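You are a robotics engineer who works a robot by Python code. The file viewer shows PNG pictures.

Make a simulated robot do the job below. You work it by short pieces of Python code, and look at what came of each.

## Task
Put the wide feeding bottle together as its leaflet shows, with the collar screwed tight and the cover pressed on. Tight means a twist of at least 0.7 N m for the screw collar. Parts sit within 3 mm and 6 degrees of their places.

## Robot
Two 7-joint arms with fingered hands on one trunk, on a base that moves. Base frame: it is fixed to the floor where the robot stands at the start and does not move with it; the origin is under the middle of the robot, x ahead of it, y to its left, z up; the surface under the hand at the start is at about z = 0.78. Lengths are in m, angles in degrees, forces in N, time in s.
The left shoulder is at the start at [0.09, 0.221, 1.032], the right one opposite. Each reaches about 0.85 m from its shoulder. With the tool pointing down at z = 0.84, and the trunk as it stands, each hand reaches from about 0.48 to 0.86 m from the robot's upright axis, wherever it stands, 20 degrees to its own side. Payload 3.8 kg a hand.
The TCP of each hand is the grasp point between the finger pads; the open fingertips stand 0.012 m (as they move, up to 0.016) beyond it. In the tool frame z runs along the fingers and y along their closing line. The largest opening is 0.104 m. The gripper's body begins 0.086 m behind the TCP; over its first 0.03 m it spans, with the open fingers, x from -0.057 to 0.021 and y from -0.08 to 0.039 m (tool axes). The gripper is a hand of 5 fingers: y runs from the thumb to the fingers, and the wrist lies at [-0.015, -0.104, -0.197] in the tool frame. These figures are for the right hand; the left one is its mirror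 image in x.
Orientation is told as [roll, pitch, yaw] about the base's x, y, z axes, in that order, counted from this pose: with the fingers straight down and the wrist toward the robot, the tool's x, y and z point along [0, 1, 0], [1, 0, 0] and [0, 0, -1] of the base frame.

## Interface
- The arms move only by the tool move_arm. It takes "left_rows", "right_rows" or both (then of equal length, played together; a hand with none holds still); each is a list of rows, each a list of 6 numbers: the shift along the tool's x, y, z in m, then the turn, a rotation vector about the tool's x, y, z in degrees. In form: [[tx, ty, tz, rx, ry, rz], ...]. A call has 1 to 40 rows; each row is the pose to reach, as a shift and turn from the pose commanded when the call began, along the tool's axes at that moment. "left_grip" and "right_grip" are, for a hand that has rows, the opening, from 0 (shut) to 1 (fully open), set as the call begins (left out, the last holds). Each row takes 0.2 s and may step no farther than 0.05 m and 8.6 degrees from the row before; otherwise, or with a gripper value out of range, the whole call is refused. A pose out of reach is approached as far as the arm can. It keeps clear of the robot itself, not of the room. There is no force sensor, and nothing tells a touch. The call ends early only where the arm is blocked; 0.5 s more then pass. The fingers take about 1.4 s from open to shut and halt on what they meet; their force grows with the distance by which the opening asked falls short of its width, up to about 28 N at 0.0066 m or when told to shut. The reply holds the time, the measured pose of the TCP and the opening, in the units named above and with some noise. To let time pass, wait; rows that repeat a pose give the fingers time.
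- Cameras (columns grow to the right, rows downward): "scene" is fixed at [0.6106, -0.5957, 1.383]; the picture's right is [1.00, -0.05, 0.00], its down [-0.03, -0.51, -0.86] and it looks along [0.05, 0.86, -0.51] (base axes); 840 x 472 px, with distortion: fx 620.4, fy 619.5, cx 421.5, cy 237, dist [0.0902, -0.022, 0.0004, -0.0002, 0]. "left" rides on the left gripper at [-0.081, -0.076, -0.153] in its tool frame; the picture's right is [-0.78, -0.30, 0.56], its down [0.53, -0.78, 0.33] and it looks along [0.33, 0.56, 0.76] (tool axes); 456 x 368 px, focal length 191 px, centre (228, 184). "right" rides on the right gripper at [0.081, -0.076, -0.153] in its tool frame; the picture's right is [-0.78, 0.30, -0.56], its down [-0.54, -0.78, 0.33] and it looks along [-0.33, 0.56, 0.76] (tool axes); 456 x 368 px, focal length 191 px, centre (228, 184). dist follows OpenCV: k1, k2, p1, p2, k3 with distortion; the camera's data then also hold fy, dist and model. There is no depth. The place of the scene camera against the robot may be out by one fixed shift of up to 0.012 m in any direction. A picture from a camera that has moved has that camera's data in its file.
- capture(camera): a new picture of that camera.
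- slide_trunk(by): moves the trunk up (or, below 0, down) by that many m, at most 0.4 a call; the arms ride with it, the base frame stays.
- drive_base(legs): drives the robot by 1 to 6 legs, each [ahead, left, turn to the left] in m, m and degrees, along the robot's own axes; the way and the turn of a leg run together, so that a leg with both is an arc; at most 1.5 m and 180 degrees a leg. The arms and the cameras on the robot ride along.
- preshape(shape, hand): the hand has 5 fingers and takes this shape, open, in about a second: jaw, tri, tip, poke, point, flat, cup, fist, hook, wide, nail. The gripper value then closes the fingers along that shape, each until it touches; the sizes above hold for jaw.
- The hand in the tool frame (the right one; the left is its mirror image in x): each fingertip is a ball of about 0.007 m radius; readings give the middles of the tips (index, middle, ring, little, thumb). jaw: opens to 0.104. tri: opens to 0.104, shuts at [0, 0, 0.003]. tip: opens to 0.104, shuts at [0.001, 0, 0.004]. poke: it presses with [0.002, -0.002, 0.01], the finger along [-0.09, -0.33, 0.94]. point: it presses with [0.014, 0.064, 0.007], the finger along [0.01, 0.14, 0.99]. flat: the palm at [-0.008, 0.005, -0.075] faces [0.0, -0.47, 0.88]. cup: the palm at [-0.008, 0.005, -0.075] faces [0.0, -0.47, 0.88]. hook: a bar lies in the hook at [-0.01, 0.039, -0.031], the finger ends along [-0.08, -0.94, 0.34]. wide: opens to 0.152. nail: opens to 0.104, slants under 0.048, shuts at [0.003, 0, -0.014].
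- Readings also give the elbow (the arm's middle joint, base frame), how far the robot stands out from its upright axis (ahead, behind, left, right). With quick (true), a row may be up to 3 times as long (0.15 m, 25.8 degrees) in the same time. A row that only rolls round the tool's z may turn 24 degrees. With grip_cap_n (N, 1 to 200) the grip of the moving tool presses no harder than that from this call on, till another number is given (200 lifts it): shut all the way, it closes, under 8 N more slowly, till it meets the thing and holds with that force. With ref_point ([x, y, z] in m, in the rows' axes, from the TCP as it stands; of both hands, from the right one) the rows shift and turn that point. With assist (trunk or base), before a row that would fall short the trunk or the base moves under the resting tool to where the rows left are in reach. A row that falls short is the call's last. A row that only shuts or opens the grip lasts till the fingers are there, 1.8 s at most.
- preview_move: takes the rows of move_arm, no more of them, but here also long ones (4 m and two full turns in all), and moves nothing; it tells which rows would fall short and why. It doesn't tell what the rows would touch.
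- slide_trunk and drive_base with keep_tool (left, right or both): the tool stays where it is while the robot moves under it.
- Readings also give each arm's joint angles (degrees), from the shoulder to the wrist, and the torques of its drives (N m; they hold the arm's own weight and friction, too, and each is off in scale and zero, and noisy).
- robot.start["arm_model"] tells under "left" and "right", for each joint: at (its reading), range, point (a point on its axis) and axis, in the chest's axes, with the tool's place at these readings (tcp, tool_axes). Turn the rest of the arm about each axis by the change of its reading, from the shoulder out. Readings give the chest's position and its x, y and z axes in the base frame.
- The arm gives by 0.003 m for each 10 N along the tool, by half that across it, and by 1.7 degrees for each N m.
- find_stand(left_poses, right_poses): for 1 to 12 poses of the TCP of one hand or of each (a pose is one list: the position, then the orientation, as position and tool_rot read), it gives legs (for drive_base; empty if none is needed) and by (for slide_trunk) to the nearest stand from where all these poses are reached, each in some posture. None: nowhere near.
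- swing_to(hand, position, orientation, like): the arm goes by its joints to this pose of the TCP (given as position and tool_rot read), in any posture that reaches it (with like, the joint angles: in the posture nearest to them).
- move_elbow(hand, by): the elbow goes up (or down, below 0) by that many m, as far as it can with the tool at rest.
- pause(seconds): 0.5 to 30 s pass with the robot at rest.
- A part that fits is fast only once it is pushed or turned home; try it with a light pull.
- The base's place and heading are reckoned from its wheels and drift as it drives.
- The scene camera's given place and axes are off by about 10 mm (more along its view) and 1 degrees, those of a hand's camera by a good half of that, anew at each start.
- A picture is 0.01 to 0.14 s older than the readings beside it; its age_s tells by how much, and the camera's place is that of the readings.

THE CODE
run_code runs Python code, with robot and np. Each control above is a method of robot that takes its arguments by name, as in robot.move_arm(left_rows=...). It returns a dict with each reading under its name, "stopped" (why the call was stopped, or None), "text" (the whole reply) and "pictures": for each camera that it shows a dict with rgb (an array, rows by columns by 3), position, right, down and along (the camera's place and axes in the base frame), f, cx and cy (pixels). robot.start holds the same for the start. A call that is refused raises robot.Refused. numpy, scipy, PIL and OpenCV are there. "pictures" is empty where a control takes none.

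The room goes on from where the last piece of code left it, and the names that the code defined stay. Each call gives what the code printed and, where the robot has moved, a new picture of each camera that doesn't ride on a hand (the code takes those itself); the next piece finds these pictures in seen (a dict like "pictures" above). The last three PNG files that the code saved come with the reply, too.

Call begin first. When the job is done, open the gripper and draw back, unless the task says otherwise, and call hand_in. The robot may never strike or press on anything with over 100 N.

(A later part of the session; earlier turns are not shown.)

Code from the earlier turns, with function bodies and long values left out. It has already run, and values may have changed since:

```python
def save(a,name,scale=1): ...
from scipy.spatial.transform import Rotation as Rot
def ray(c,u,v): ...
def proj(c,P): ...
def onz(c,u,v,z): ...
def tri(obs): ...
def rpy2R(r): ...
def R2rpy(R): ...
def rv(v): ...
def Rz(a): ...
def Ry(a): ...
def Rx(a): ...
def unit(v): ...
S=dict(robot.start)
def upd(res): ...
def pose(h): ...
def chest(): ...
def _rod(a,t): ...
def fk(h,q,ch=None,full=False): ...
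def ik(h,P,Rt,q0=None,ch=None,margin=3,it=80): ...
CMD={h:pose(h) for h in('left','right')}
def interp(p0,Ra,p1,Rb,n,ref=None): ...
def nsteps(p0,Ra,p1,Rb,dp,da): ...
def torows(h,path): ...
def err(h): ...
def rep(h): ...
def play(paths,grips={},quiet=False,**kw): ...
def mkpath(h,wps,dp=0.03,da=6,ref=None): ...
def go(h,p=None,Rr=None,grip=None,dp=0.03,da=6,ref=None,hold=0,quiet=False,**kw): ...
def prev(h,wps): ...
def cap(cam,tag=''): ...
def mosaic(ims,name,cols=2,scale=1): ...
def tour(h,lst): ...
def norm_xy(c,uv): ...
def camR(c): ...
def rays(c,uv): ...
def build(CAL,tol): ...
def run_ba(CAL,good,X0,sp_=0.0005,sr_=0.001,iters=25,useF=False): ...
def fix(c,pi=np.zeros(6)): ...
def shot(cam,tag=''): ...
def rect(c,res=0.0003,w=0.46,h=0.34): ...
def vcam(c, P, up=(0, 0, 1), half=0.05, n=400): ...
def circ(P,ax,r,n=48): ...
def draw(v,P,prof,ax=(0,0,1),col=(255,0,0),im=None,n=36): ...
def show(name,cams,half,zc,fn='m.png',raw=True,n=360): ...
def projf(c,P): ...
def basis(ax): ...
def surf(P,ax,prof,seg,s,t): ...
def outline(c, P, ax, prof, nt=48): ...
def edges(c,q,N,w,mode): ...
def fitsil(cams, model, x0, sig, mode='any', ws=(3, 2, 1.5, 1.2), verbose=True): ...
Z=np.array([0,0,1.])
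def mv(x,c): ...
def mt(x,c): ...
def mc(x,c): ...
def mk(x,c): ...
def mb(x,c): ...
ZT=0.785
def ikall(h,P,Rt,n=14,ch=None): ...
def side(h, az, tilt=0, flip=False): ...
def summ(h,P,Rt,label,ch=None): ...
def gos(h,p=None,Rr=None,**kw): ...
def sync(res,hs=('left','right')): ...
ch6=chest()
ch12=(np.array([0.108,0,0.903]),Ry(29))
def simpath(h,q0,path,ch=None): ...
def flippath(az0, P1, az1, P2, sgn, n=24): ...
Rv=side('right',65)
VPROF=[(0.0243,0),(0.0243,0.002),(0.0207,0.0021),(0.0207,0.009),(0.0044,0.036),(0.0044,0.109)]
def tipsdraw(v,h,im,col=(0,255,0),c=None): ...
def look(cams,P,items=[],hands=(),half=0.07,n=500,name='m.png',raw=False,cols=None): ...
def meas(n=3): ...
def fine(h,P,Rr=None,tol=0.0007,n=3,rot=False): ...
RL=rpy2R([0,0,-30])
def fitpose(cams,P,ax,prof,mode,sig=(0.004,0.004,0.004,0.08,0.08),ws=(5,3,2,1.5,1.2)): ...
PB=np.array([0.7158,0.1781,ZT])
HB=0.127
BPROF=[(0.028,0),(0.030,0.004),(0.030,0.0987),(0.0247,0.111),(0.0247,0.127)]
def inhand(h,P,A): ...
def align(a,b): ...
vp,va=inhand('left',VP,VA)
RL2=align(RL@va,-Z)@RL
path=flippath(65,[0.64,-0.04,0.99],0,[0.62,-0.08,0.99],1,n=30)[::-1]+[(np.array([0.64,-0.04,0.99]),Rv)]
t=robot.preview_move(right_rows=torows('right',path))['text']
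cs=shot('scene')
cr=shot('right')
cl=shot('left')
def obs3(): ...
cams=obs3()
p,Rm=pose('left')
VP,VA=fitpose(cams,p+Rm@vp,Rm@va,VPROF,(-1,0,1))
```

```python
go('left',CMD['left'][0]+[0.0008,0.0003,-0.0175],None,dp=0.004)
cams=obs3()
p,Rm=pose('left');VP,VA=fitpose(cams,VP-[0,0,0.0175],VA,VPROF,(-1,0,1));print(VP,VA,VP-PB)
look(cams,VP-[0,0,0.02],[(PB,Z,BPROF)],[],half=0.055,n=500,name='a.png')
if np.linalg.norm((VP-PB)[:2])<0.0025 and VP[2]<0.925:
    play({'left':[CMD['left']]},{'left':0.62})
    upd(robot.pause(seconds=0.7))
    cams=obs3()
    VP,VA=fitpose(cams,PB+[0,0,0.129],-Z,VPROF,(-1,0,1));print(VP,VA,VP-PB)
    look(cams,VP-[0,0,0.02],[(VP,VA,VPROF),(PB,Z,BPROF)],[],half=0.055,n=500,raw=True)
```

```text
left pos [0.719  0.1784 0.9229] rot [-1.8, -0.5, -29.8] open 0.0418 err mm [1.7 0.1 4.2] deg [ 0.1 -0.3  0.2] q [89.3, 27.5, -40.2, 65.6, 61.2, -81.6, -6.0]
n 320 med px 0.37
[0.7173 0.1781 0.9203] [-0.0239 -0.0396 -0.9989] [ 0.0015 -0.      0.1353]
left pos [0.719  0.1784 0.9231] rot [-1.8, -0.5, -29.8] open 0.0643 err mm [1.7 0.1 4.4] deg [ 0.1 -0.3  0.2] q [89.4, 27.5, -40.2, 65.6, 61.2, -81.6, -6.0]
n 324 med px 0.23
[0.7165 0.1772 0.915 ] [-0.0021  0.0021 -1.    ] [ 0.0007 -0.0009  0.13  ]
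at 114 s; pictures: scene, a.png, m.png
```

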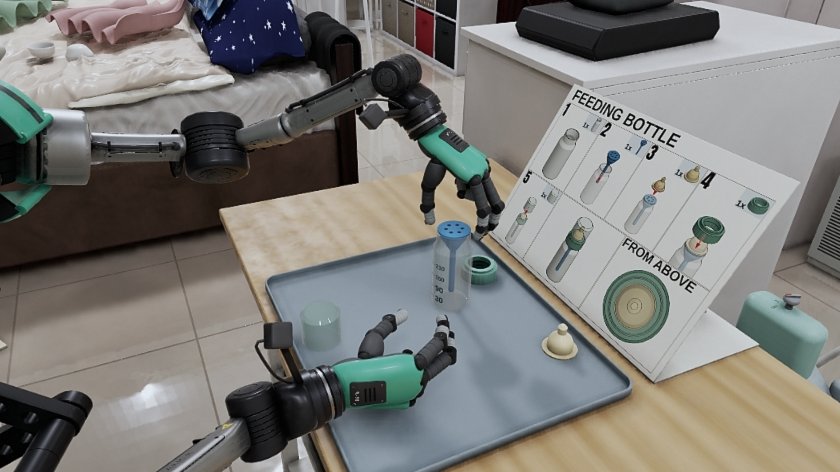

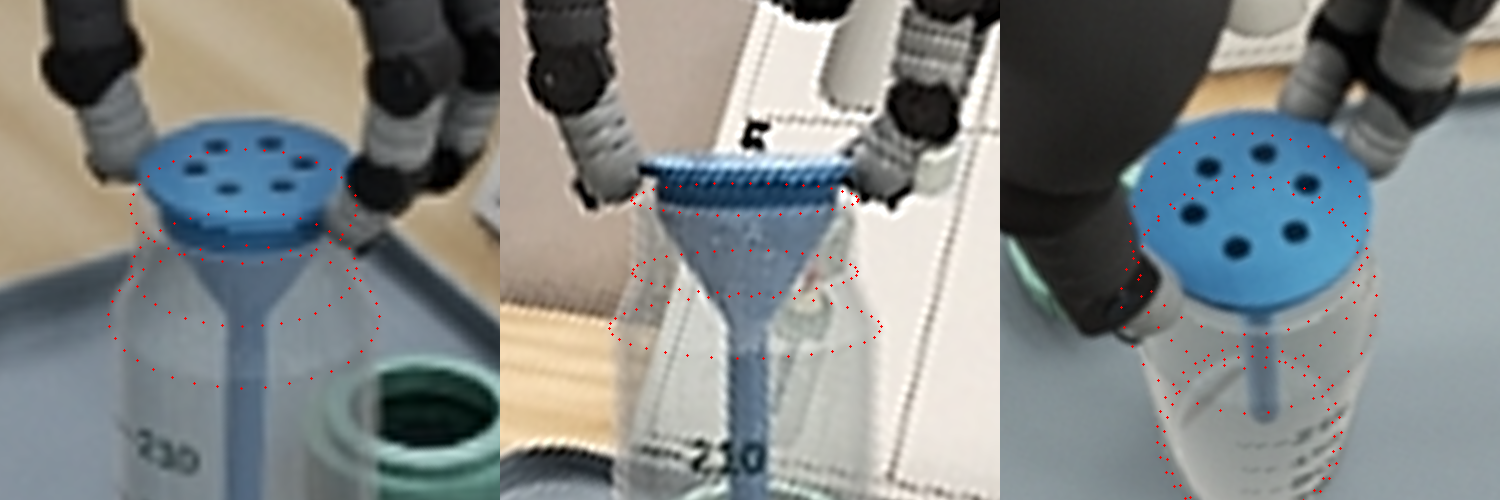

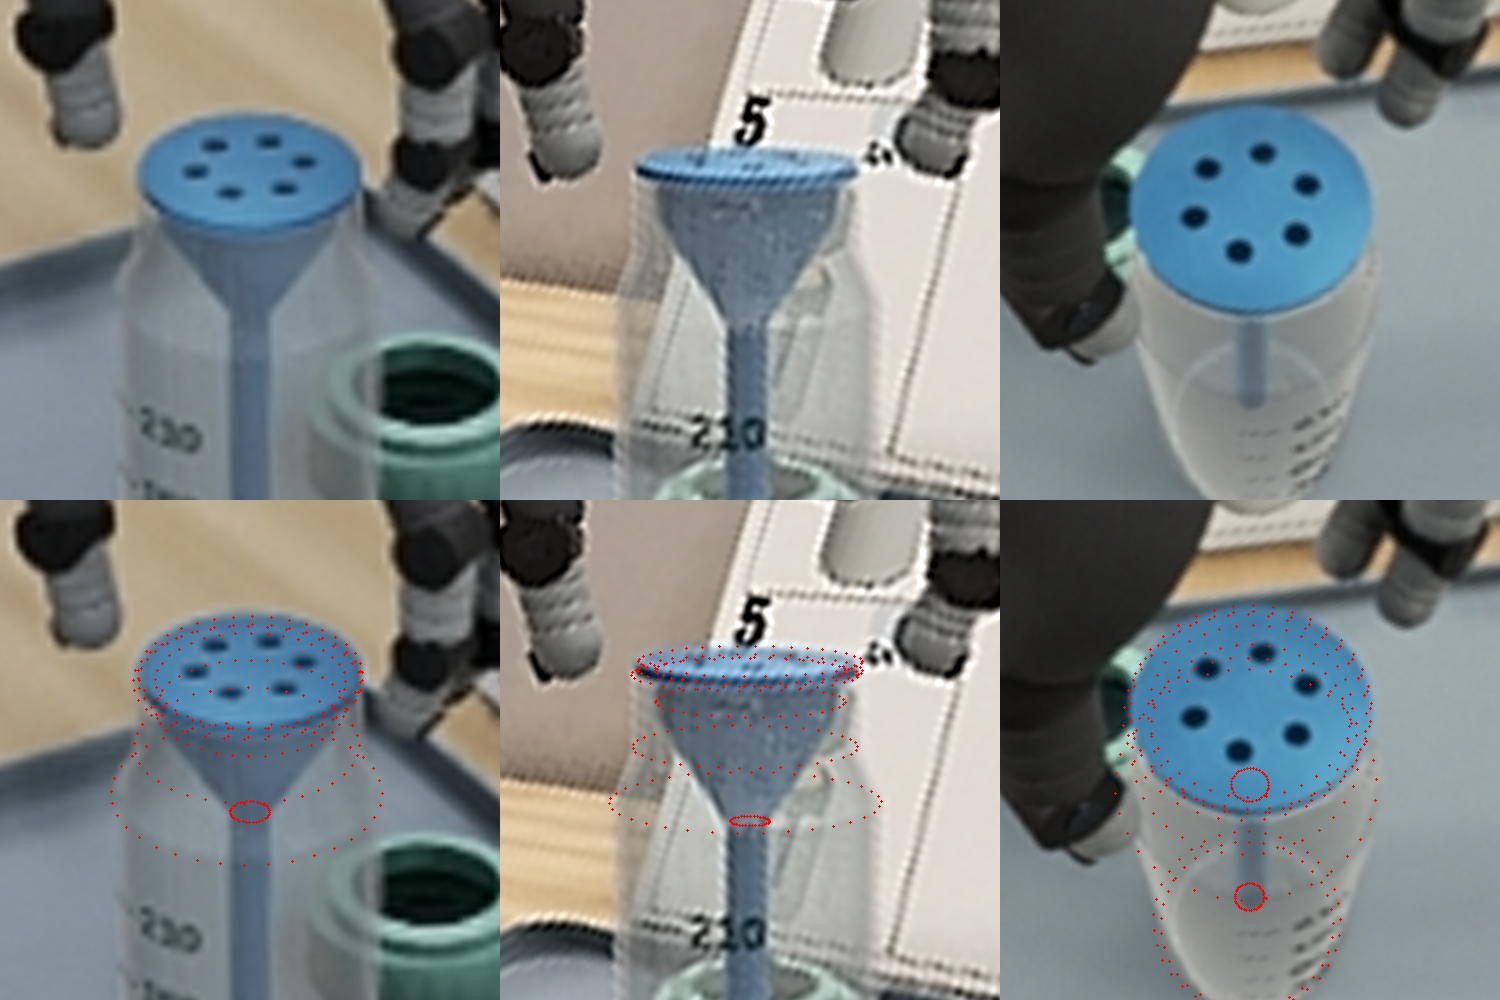

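```python
gos('left',CMD['left'][0]+[0,0,0.06],RL,dp=0.015)
gos('left',[0.66,0.28,1.03],rpy2R([0,-5,-30]),dp=0.03)
PT=np.array([0.8575,0.0632,ZT])
for nm,ch in(('0',None),('-6',ch6),('-12',ch12)):
    for az,tl in((50,20),(55,30),(60,40),(65,50)):
        q,e=ik('right',PT+[0,0,0.033],side('right',az,tl),[90,10,-90,40,-80,20,-130],ch)
        pts=fk('right',q,ch,True)[2]
        print(nm,az,tl,np.round(q),round(e,4),np.round(pts[3],2),np.round(pts[6],2))
```

```text
left pos [0.7178 0.1783 0.9812] rot [0.0, -0.1, -29.9] open 0.064 err mm [ 0.5 -0.   2.5] deg [-0.  -0.1  0.1] q [97.1, 24.7, -40.1, 61.3, 60.5, -86.8, -6.4]
left pos [0.6609 0.2804 1.0321] rot [0.2, -5.0, -29.7] open 0.064 err mm [0.9 0.4 2.1] deg [ 0.2 -0.1  0.3] q [92.8, 41.5, -31.1, 76.3, 69.2, -92.2, -8.9]
0 50 20 [  93.  -14. -119.   11. -161.   13.   -5.] 0.0007 [ 0.36 -0.12  0.96] [ 0.71 -0.01  0.86]
0 55 30 [  96.  -13. -111.   11. -117.   14.  -63.] 0.004 [ 0.36 -0.13  0.97] [ 0.71 -0.01  0.88]
0 60 40 [  95.  -18. -109.    5.  -82.   21. -107.] 0.0306 [ 0.35 -0.1   0.97] [0.7  0.01 0.88]
0 65 50 [ 101.   -8. -114.   20.  -88.   28. -100.] 0.0458 [ 0.37 -0.16  1.  ] [ 0.72 -0.03  0.9 ]
-6 50 20 [ 114.    5. -111.   53. -161.   33.   -7.] 0.0002 [ 0.41 -0.22  0.95] [ 0.71 -0.01  0.86]
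-6 55 30 [ 110.    6.  -96.   49. -144.   33.  -46.] 0.0 [ 0.41 -0.22  0.94] [ 0.72 -0.01  0.88]
-6 60 40 [ 117.    1. -107.   40. -113.   31.  -70.] 0.0001 [ 0.41 -0.2   0.97] [ 0.73 -0.01  0.91]
-6 65 50 [ 115.   -8. -103.   21.  -94.   37. -103.] 0.0002 [ 0.4  -0.15  0.97] [ 0.75 -0.01  0.93]
-12 50 20 [ 115.   13.  -86.   66. -160.   44.  -31.] 0.0002 [ 0.43 -0.26  0.87] [ 0.71 -0.01  0.86]
-12 55 30 [ 121.   12.  -90.   62. -140.   42.  -50.] 0.0002 [ 0.43 -0.25  0.9 ] [ 0.72 -0.01  0.88]
-12 60 40 [ 130.    8. -101.   53. -116.   40.  -69.] 0.0 [ 0.43 -0.23  0.93] [ 0.73 -0.01  0.91]
-12 65 50 [ 131.    1. -103.   41.  -99.   45.  -92.] 0.0 [ 0.43 -0.2   0.94] [ 0.75 -0.01  0.93]
at 117 s; pictures: scene
```

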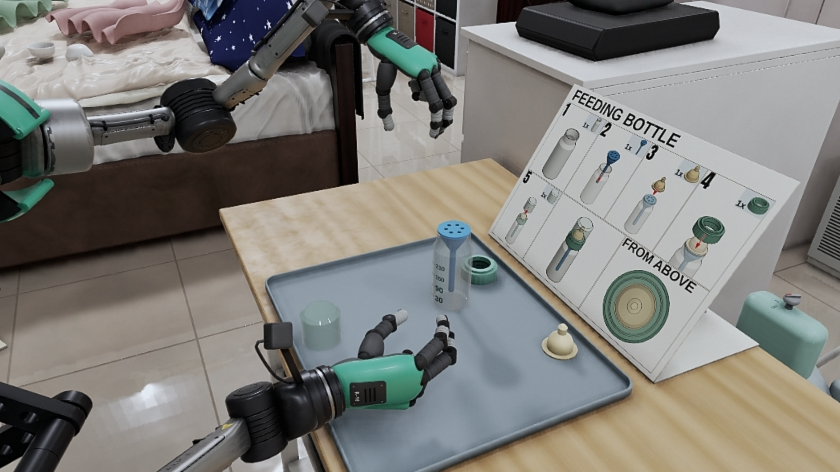

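```python
gos('right',[0.70,-0.02,0.94],side('right',62,15),dp=0.02)
res=sync(robot.slide_trunk(by=-0.065,keep_tool='both'));rep('right');rep('left');print(S['right_elbow'],S['left_elbow'])
upd(robot.preshape(shape='tip',hand='right'))
play({'right':[CMD['right']]},{'right':0.35});print(S['right_fingertips'])
RT=side('right',58,38)
PgT=PT+[0,0,0.033]-RT[:,2]*0.0035
print(prev('right',[(PgT-RT[:,2]*0.05+[0,0,0.02],RT),(PgT,RT)]))
```

```text
right pos [ 0.6996 -0.0198  0.9406] rot [75.0, 0.0, -28.1] open 0.0359 err mm [-0.4  0.2  0.6] deg [ 0.  -0.  -0.1] q [126.3, 38.0, -123.4, 102.3, -1.8, -33.7, -165.1]
right pos [ 0.6985 -0.0181  0.9416] rot [75.0, -0.1, -28.1] open 0.0359 err mm [0. 0. 0.] deg [0. 0. 0.] q [148.8, 40.4, -126.5, 110.7, 14.4, -33.6, -172.5]
left pos [0.6596 0.2798 1.0343] rot [0.4, -5.4, -30.1] open 0.064 err mm [0. 0. 0.] deg [0. 0. 0.] q [110.6, 39.3, -29.9, 73.4, 69.7, -101.7, -7.4]
[0.3241, -0.3956, 1.0757] [0.3592, 0.3954, 0.9657]
right pos [ 0.6989 -0.0187  0.9409] rot [75.0, 0.0, -28.2] open 0.0373 err mm [ 0.4 -0.6 -0.7] deg [ 0.   0.1 -0.1] q [148.7, 40.4, -126.5, 110.6, 14.3, -33.6, -172.5]
[[0.0003, 0.0253, 0.004], [-0.0094, -0.0044, -0.0466], [-0.0252, -0.007, -0.0547], [-0.0366, -0.0074, -0.0627], [0.0007, -0.0245, 0.003]]
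right hand would fall short: row 2, 3 (row 2: joint 3, 7 at its end (1 is at the shoulder); short by 0.057 m and 9.0 degrees; another posture of the arm reaches the last pose; with assist the robot looks for a place from which the rows are in reach)
right fingertips at the last pose, as now bent (base frame): [[0.879, 0.049, 0.816], [0.831, 0.026, 0.841], [0.819, 0.014, 0.833], [0.812, 0.004, 0.829], [0.836, 0.075, 0.817]]
at 122 s; pictures: scene
```

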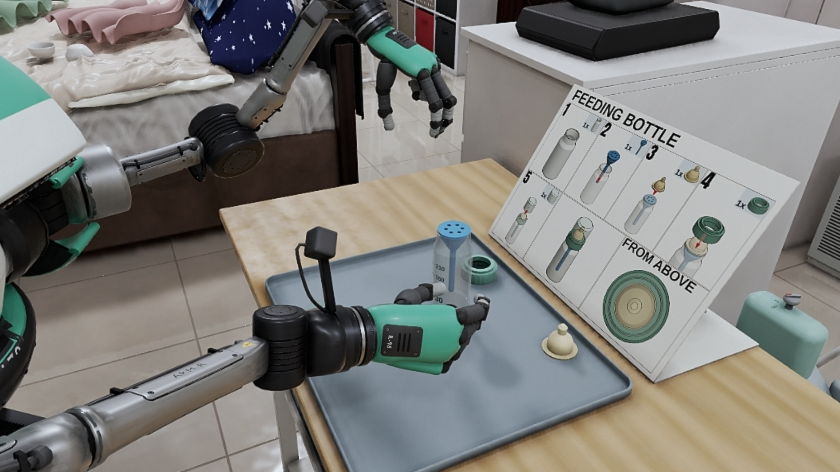

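```python
def swingcheck(h,P,Rt,like):
    q,e=ik(h,np.array(P,float),Rt,like);print('target q',np.round(q),e)
    q0=np.array(S[h+'_joint angles'])
    for s in np.linspace(0,1,7):
        p,Rr,pts,_=fk(h,q0+(q-q0)*s,full=True);print(np.round(p,2),'elbow',np.round(pts[3],2),'wrist',np.round(pts[6],2))
    return q,e
print(prev('right',[([0.72,-0.10,1.0],side('right',62,15))]))
gos('right',[0.72,-0.10,1.0],side('right',62,15))
Psw=np.array([0.78,-0.06,0.98]);qsw,e=swingcheck('right',Psw,RT,[115,30,-90,90,-135,35,-55])
```

```text
every row is in reach
right fingertips at the last pose, as now bent (base frame): [[0.745, -0.11, 0.998], [0.695, -0.142, 1.002], [0.687, -0.151, 0.989], [0.681, -0.159, 0.98], [0.7, -0.087, 0.998]]
right pos [ 0.719  -0.0997  0.9969] rot [75.0, 0.0, -28.1] open 0.0373 err mm [-1.   0.3 -3.1] deg [ 0.   0.  -0.1] q [164.2, 44.6, -139.8, 105.6, 19.7, -17.1, -173.6]
target q [ 131.   35.  -92.   81. -115.   51.  -71.] 0.00012087421841413119
[ 0.72 -0.1   1.  ] elbow [ 0.28 -0.41  1.11] wrist [ 0.58 -0.2   1.02]
[ 0.7  -0.03  1.02] elbow [ 0.3 -0.4  1.1] wrist [ 0.59 -0.17  1.04]
[0.67 0.01 1.02] elbow [ 0.31 -0.39  1.09] wrist [ 0.6  -0.14  1.04]
[0.67 0.02 1.  ] elbow [ 0.33 -0.39  1.08] wrist [ 0.6  -0.12  1.05]
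[0.69 0.02 0.98] elbow [ 0.34 -0.38  1.06] wrist [ 0.61 -0.12  1.05]
[ 0.73 -0.01  0.97] elbow [ 0.35 -0.37  1.04] wrist [ 0.63 -0.12  1.06]
[ 0.78 -0.06  0.98] elbow [ 0.37 -0.36  1.03] wrist [ 0.65 -0.13  1.06]
at 124 s; pictures: scene
```

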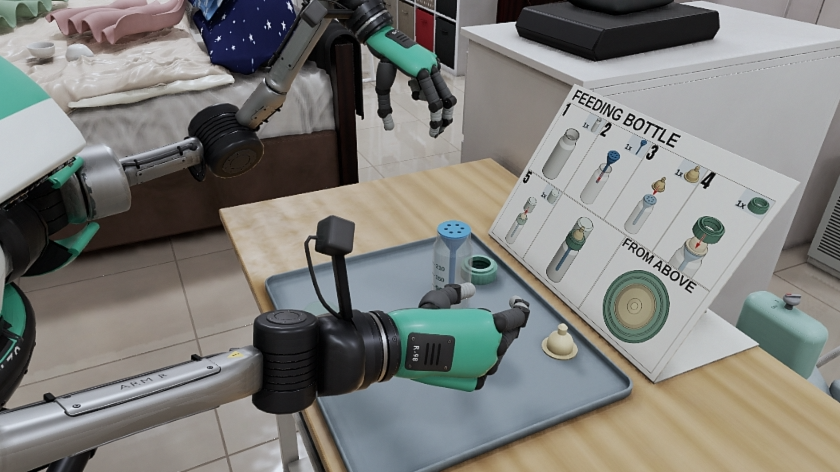

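```python
res=sync(robot.swing_to(hand='right',position=Psw.tolist(),orientation=R2rpy(RT).tolist(),like=qsw.tolist()),['right']);rep('right')
CMD['right']=(Psw,RT)
print(prev('right',[(PgT-RT[:,2]*0.05+[0,0,0.02],RT),(PgT,RT)]))
gos('right',PgT-RT[:,2]*0.05+[0,0,0.02],RT,dp=0.02)
gos('right',PgT-RT[:,2]*0.025,RT,dp=0.01)
upd(robot.pause(seconds=0.5));print(S['right_elbow'])
TPROF=[(0.0244,0),(0.0244,0.002),(0.0176,0.0021),(0.0176,0.011),(0.0155,0.0195),(0.0107,0.0265),(0.0056,0.0295),(0.0056,0.035),(0.0067,0.038),(0.003,0.042)]
TSH=[(0.0244,0),(0.0244,0.002),(0.0067,0.038)]
cams=obs3()
look(cams,PT+[0,0,0.03],[(PT,Z,TSH)],['right'],half=0.06,n=500)
```

```text
right pos [ 0.7799 -0.0597  0.979 ] rot [52.0, 0.0, -32.1] open 0.0373 err mm [0. 0. 0.] deg [0. 0. 0.] q [130.6, 34.8, -90.4, 81.9, -115.6, 52.1, -71.1]
every row is in reach
right fingertips at the last pose, as now bent (base frame): [[0.879, 0.05, 0.818], [0.83, 0.027, 0.842], [0.819, 0.015, 0.834], [0.812, 0.005, 0.83], [0.835, 0.077, 0.818]]
right pos [0.8356 0.0268 0.8696] rot [52.0, 0.0, -32.1] open 0.0373 err mm [ 0.4 -0.6 -1.3] deg [ 0.  -0.  -0.1] q [119.6, 16.1, -94.1, 62.3, -126.5, 42.6, -64.1]
right pos [0.8453 0.0443 0.8346] rot [52.0, 0.0, -32.1] open 0.0373 err mm [-0.3  0.1 -0.9] deg [ 0.  -0.  -0.1] q [116.3, 11.2, -95.1, 56.0, -128.9, 39.6, -62.9]
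[0.4125, -0.2455, 0.9591]
at 132 s; pictures: scene, m.png
```

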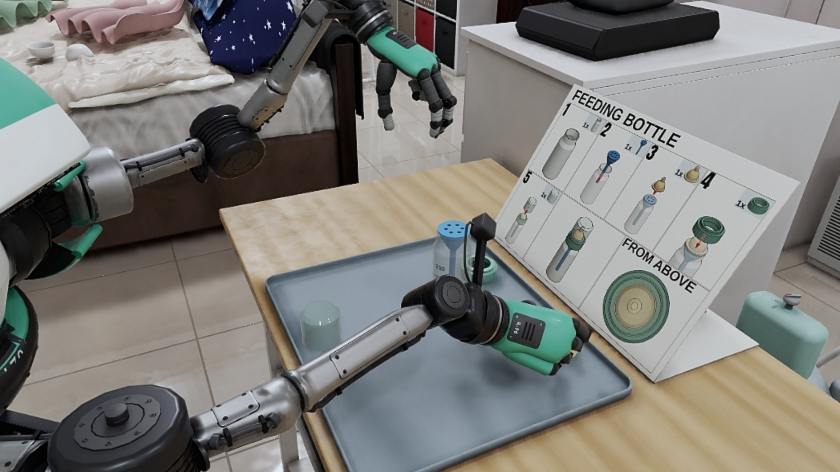

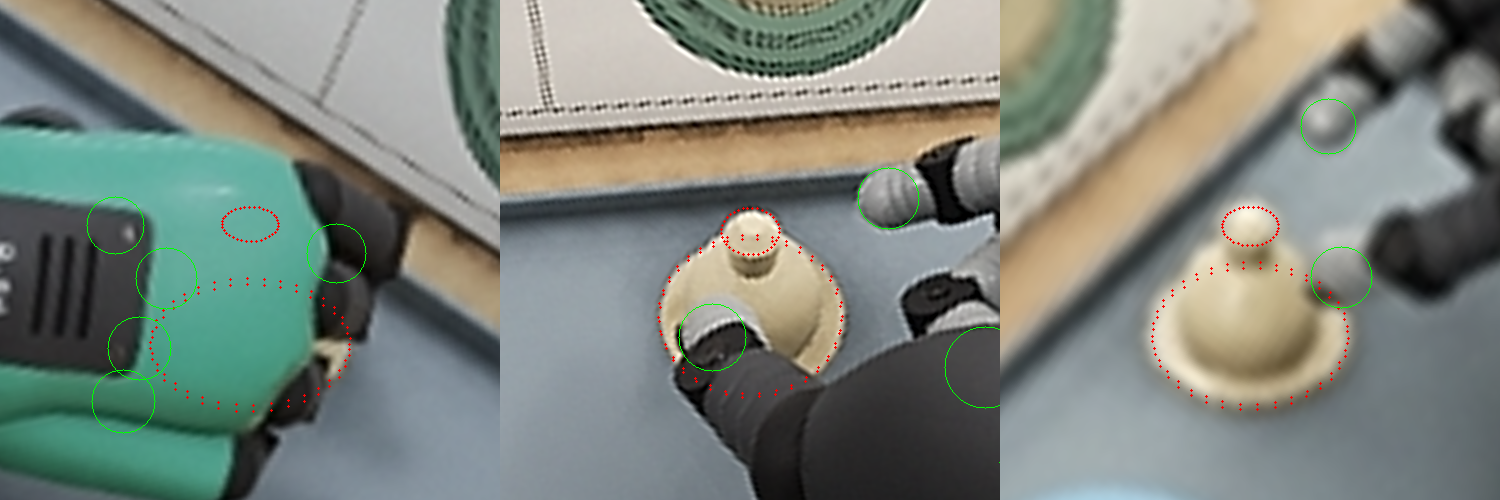

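```python
PgT=PT+[0,0,0.0345]-RT[:,2]*0.0035-RT[:,0]*0.0004
gos('right',PgT+[0,0,0.0005],RT,dp=0.006)
play({'right':[CMD['right']]},{'right':0.22},quiet=True,grip_cap_n=5)
m=meas(4);print('right-target',(m['right'][0]-PgT)*1000,S['right_fingertips'])
print('nipple in tool',m['right'][1].T@(PT+[0,0,0.0345]-m['right'][0]))
cams=obs3()
look(cams[1:],PT+[0,0,0.03],[(PT,Z,TSH)],['right'],half=0.04,n=600)
```

```text
right pos [0.856  0.0618 0.8215] rot [51.9, 0.1, -31.9] open 0.0373 err mm [ 0.1  1.1 -0.3] deg [-0.   0.1  0.1] q [114.6, 5.7, -95.1, 48.0, -128.2, 37.3, -64.8]
right-target [0.192  0.9478 0.4604] [[0.0001, 0.0188, 0.0043], [-0.0094, -0.0044, -0.0466], [-0.0242, -0.0069, -0.0556], [-0.0366, -0.0074, -0.0627], [-0.0005, -0.0202, 0.0024]]
nipple in tool [-0.0005  0.0003  0.0031]
at 137 s; pictures: scene, m.png
```

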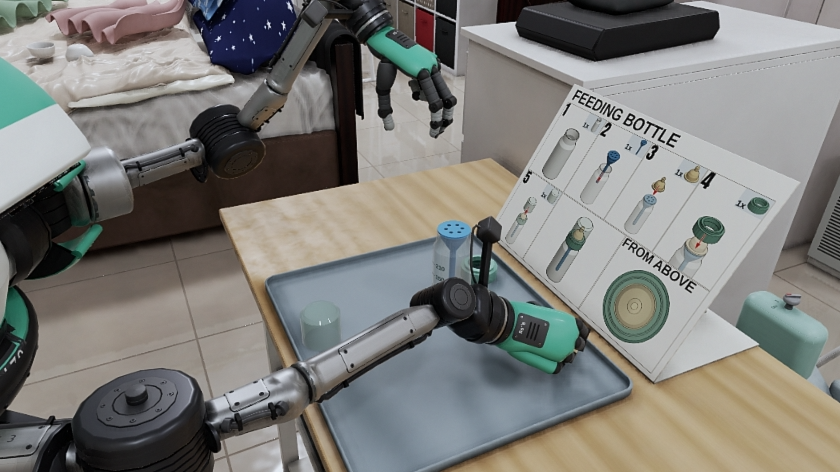

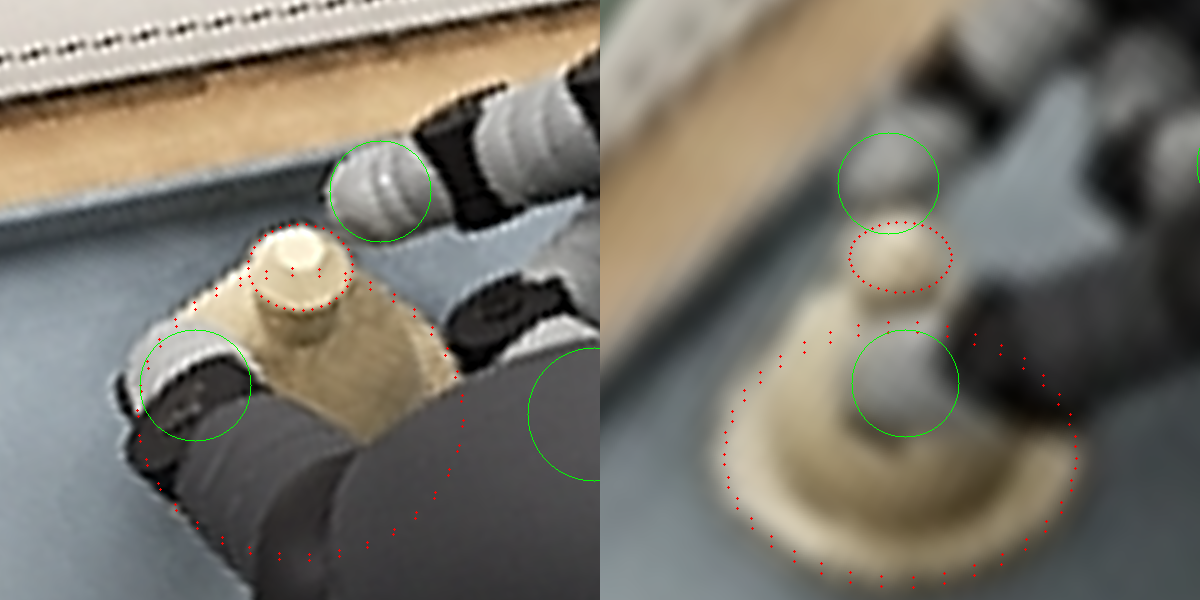

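```python
play({'right':[CMD['right']]},{'right':0},grip_cap_n=4)
upd(robot.pause(seconds=0.6));print(S['right_opening'],S['right_fingertips'])
c0=obs3()
go('right',CMD['right'][0]+[-0.003,-0.001,0.02],dp=0.005)
upd(robot.pause(seconds=0.5));print(S['right_opening'],S['right_fingertips'])
cams=obs3()
TP,TA=fitpose(cams[1:],PT+[-0.003,-0.001,0.02],Z,TPROF,(1,0,-0.7),sig=(.004,.004,.004,.15,.15));print(TP,TA)
look(c0[1:]+cams[1:],PT+[0,0,0.035],[(TP,TA,TSH)],['right'],half=0.045,n=450)
```

```text
right pos [0.8553 0.0615 0.8225] rot [52.0, 0.1, -32.0] open 0.0023 err mm [-0.6  0.8  0.7] deg [0.1 0.1 0. ] q [114.6, 5.7, -95.1, 48.0, -128.2, 37.4, -64.7]
0.0022 [[0.0003, 0.0092, 0.0052], [-0.0092, -0.0046, -0.0544], [-0.025, -0.0059, -0.0632], [-0.0354, -0.0071, -0.0669], [-0.0001, -0.0135, 0.0034]]
right pos [0.8528 0.0605 0.8411] rot [52.0, 0.2, -32.0] open 0.0018 err mm [-0.1  0.8 -0.7] deg [0.1 0.2 0. ] q [116.4, 6.8, -94.4, 50.1, -126.9, 39.3, -65.5]
0.0018 [[0.0003, 0.0092, 0.0052], [-0.0092, -0.0046, -0.0544], [-0.025, -0.0059, -0.0632], [-0.0354, -0.0071, -0.0669], [-0.0001, -0.0135, 0.0034]]
n 132 med px 0.2
[0.8542 0.0636 0.8043] [-0.0309  0.0119  0.9995]
at 141 s; pictures: scene, m.png
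```

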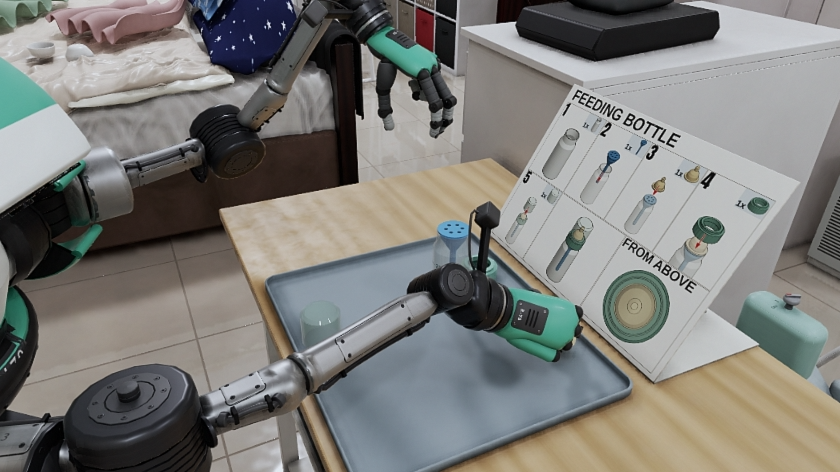

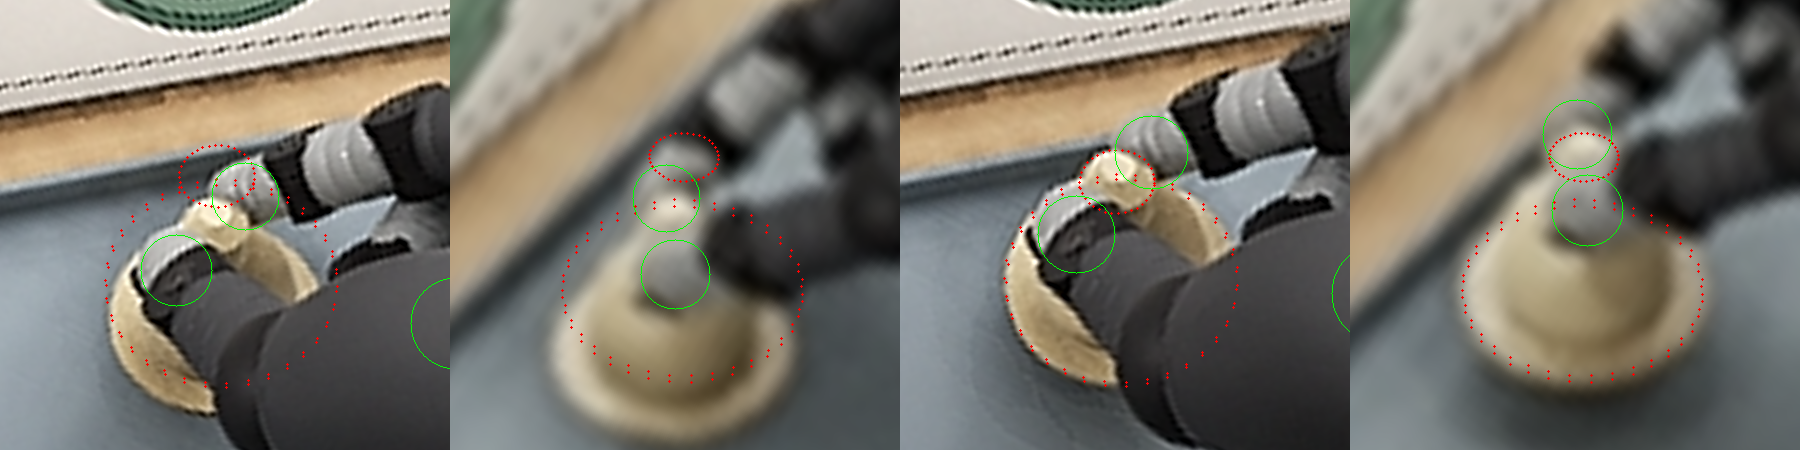

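```python
tp,ta=inhand('right',TP,TA);print(tp,ta)
gos('left',[0.68,0.35,0.93],rpy2R([-45,-20,-10]),dp=0.03)
gos('right',CMD['right'][0]+[-0.03,0,0.15],None,dp=0.015)
VTOP=np.array([0.7163,0.1775,0.915])
gos('right',VTOP+[0,0,0.035]-RT@tp,RT,dp=0.015)
gos('right',VTOP+[0,0,0.014]-RT@tp,RT,dp=0.007)
upd(robot.pause(seconds=0.5))
cams=obs3();p,Rm=pose('right')
TP,TA=fitpose(cams[1:],p+Rm@tp,Rm@ta,TPROF,(1,0,-0.7),sig=(.004,.004,.004,.15,.15));print(TP,TA)
VP,VA=fitpose([cams[0],cams[2]],VTOP,-Z,VPROF,(-1,0,1),ws=(2,1.5,1.2));print(VP,VA)
look(cams,VTOP+[0,0,0.015],[(TP,TA,TSH),(VP,VA,VPROF)],['right'],half=0.05,n=500,raw=True)
```

```text
[-0.0268 -0.0005  0.0253] [ 0.7826 -0.0325 -0.6216]
left pos [0.6797 0.3506 0.9266] rot [-45.5, -19.7, -9.8] open 0.064 err mm [-0.3  0.6 -3.4] deg [-0.4  0.4  0. ] q [74.6, 45.6, -1.4, 70.2, 93.4, -80.3, -2.5]
right pos [0.8231 0.0598 0.9915] rot [51.9, 0.0, -32.0] open 0.0018 err mm [ 0.2  0.1 -0.3] deg [-0.1  0.1  0. ] q [128.4, 8.3, -87.7, 53.1, -116.3, 52.0, -74.3]
right pos [0.7151 0.1736 0.9855] rot [51.9, 0.0, -32.0] open 0.0018 err mm [ 0.2 -0.7 -1.2] deg [-0.1  0.1  0. ] q [132.3, 2.4, -89.5, 70.5, -124.8, 64.6, -50.8]
right pos [0.7159 0.1741 0.9647] rot [51.9, 0.1, -32.0] open 0.0018 err mm [ 1.  -0.2 -1. ] deg [-0.   0.1  0. ] q [130.8, 2.9, -90.8, 72.2, -126.8, 63.8, -48.6]
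n 86 med px 0.22
[0.7192 0.1783 0.9268] [-0.0688  0.0244  0.9973]
n 211 med px 0.36
[0.7166 0.1789 0.9139] [ 0.0043  0.0079 -1.    ]
at 151 s; pictures: scene, m.png
```

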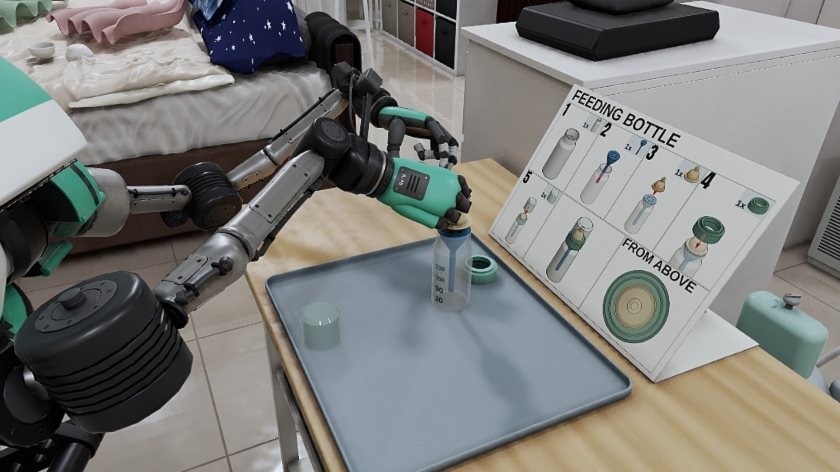

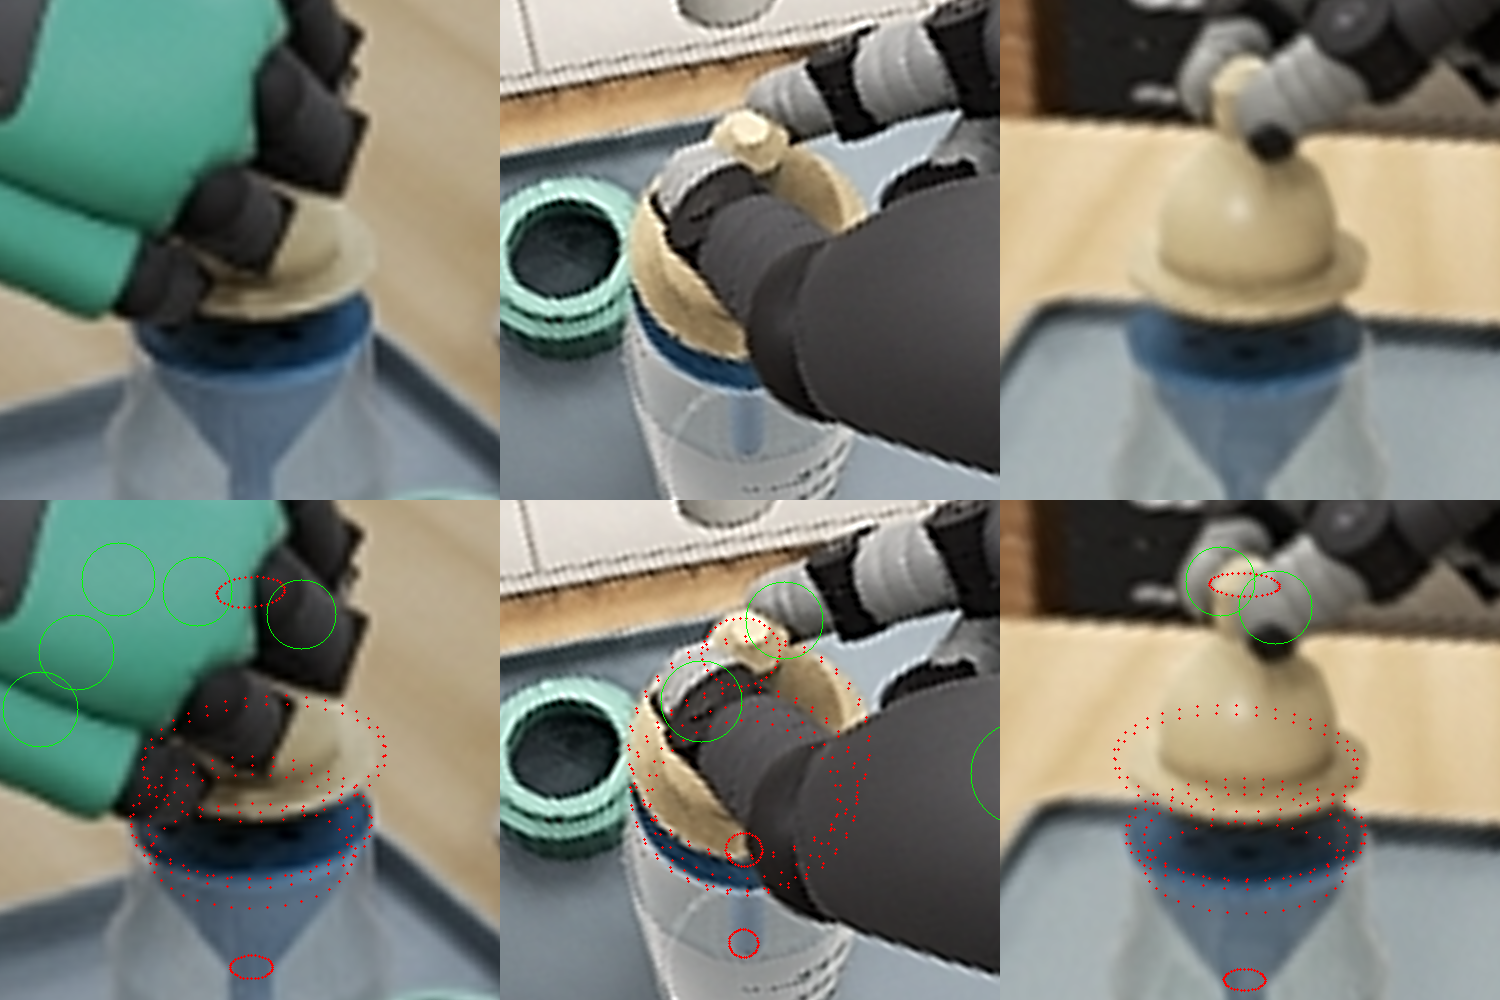

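```python
go('right',CMD['right'][0]+[-0.0007,0.0005,-0.0095],None,dp=0.003)
upd(robot.pause(seconds=0.5))
cams=obs3();p,Rm=pose('right');print(p+Rm@tp)
def grid(cams,P,half=0.04,n=560,name='m.png',xs=(-0.0245,0,0.0245),extra=None):
    ims=[]
    for c in cams:
        v=vcam(c,P,half=half,n=n);im=v['rgb'].copy()
        for x in xs:
            u=int(round(n/2+x/half*n/2));im[::6,u]=(255,0,0);im[1::6,u]=(255,0,0)
        im[n//2,::6]=(255,0,0)
        if extra: 
            for (Q,ax,prof) in extra: draw(v,Q,prof,ax,im=im,col=(255,255,0))
        ims.append(im);print(c['cam'],'right',v['right'],'mm/px',round(2000*half/n,3))
    mosaic(ims,name,len(ims))
grid(cams,VTOP+[0,0,0.005])
```

```text
right pos [0.7147 0.1748 0.9558] rot [51.9, 0.0, -32.0] open 0.0003 err mm [ 0.5 -0.  -0.4] deg [-0.1  0.1  0. ] q [130.1, 3.1, -91.4, 73.2, -127.8, 63.6, -47.3]
[0.7162 0.1777 0.919 ]
scene right [ 0.9913 -0.1312  0.    ] mm/px 0.143
right right [ 0.1623 -0.9867  0.    ] mm/px 0.143
left right [-0.8589 -0.5121  0.    ] mm/px 0.143
at 153 s; pictures: scene, m.png
```

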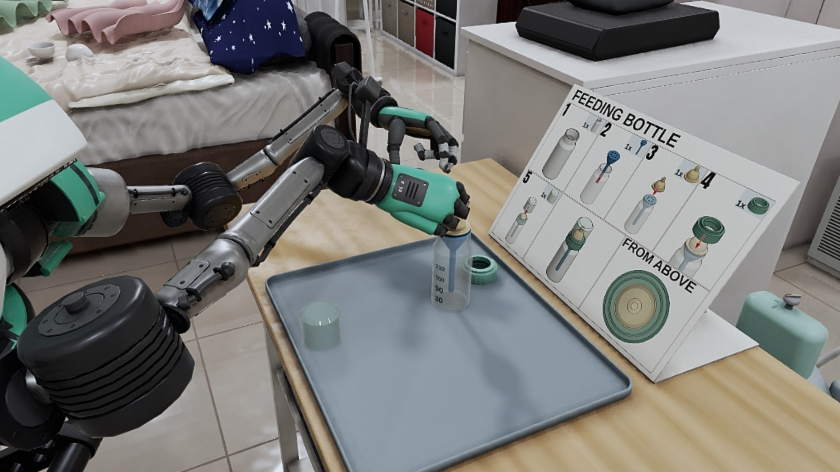

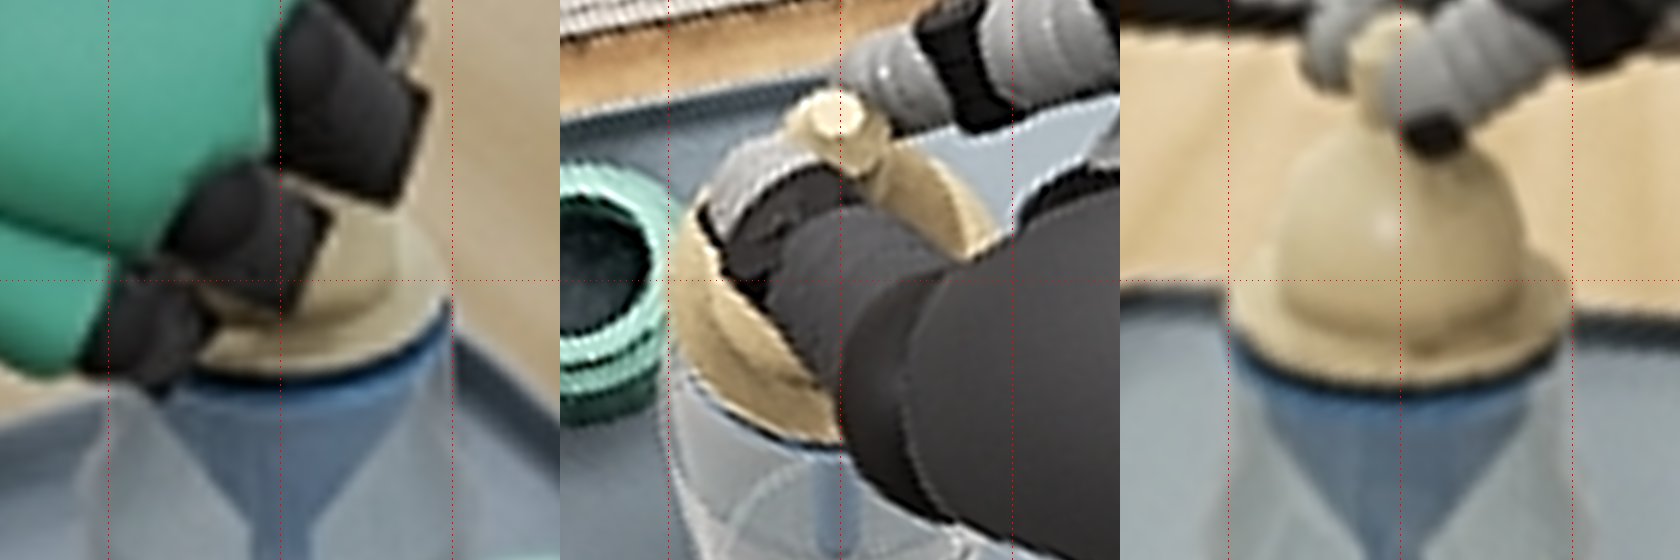

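```python
go('right',CMD['right'][0]+[0,0,-0.003],None,dp=0.0015)
cams0=obs3()
play({'right':[CMD['right']]},{'right':0.3})
upd(robot.pause(seconds=0.5))
go('right',CMD['right'][0]-RT[:,2]*0.03+[0,0,0.01],None,dp=0.008)
gos('right',CMD['right'][0]-RT[:,2]*0.04+[0,-0.03,0],None,dp=0.02)
upd(robot.pause(seconds=0.5))
cams=obs3()
grid(cams0,VTOP+[0,0,0.005],name='a.png')
grid(cams,VTOP+[0,0,0.005])
```

```text
right pos [0.7147 0.1757 0.9535] rot [52.0, 0.0, -32.1] open 0.0003 err mm [0.5 0.9 0.3] deg [ 0.  -0.  -0.1] q [129.9, 3.1, -91.6, 73.5, -128.1, 63.6, -47.0]
right pos [0.7146 0.1756 0.9535] rot [51.9, 0.1, -32.0] open 0.0322 err mm [0.4 0.8 0.3] deg [-0.   0.1  0. ] q [129.9, 3.1, -91.6, 73.4, -128.0, 63.6, -47.0]
right pos [0.7032 0.1549 0.9802] rot [51.9, 0.1, -32.0] open 0.0322 err mm [ 1.5  0.1 -1.5] deg [-0.   0.1  0. ] q [132.3, 7.2, -89.7, 78.2, -125.7, 66.0, -48.2]
right pos [0.6848 0.0987 1.0075] rot [52.0, 0.1, -32.1] open 0.0322 err mm [-0.2  0.6  1.2] deg [ 0.1  0.1 -0.1] q [134.9, 18.4, -88.2, 89.3, -122.6, 68.0, -49.7]
scene right [ 0.9913 -0.1312  0.    ] mm/px 0.143
right right [ 0.151  -0.9885  0.    ] mm/px 0.143
left right [-0.8591 -0.5118  0.    ] mm/px 0.143
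scene right [ 0.9913 -0.1312  0.    ] mm/px 0.143
right right [ 0.5752 -0.818   0.    ] mm/px 0.143
left right [-0.8589 -0.5121  0.    ] mm/px 0.143
at 159 s; pictures: scene, a.png, m.png
```

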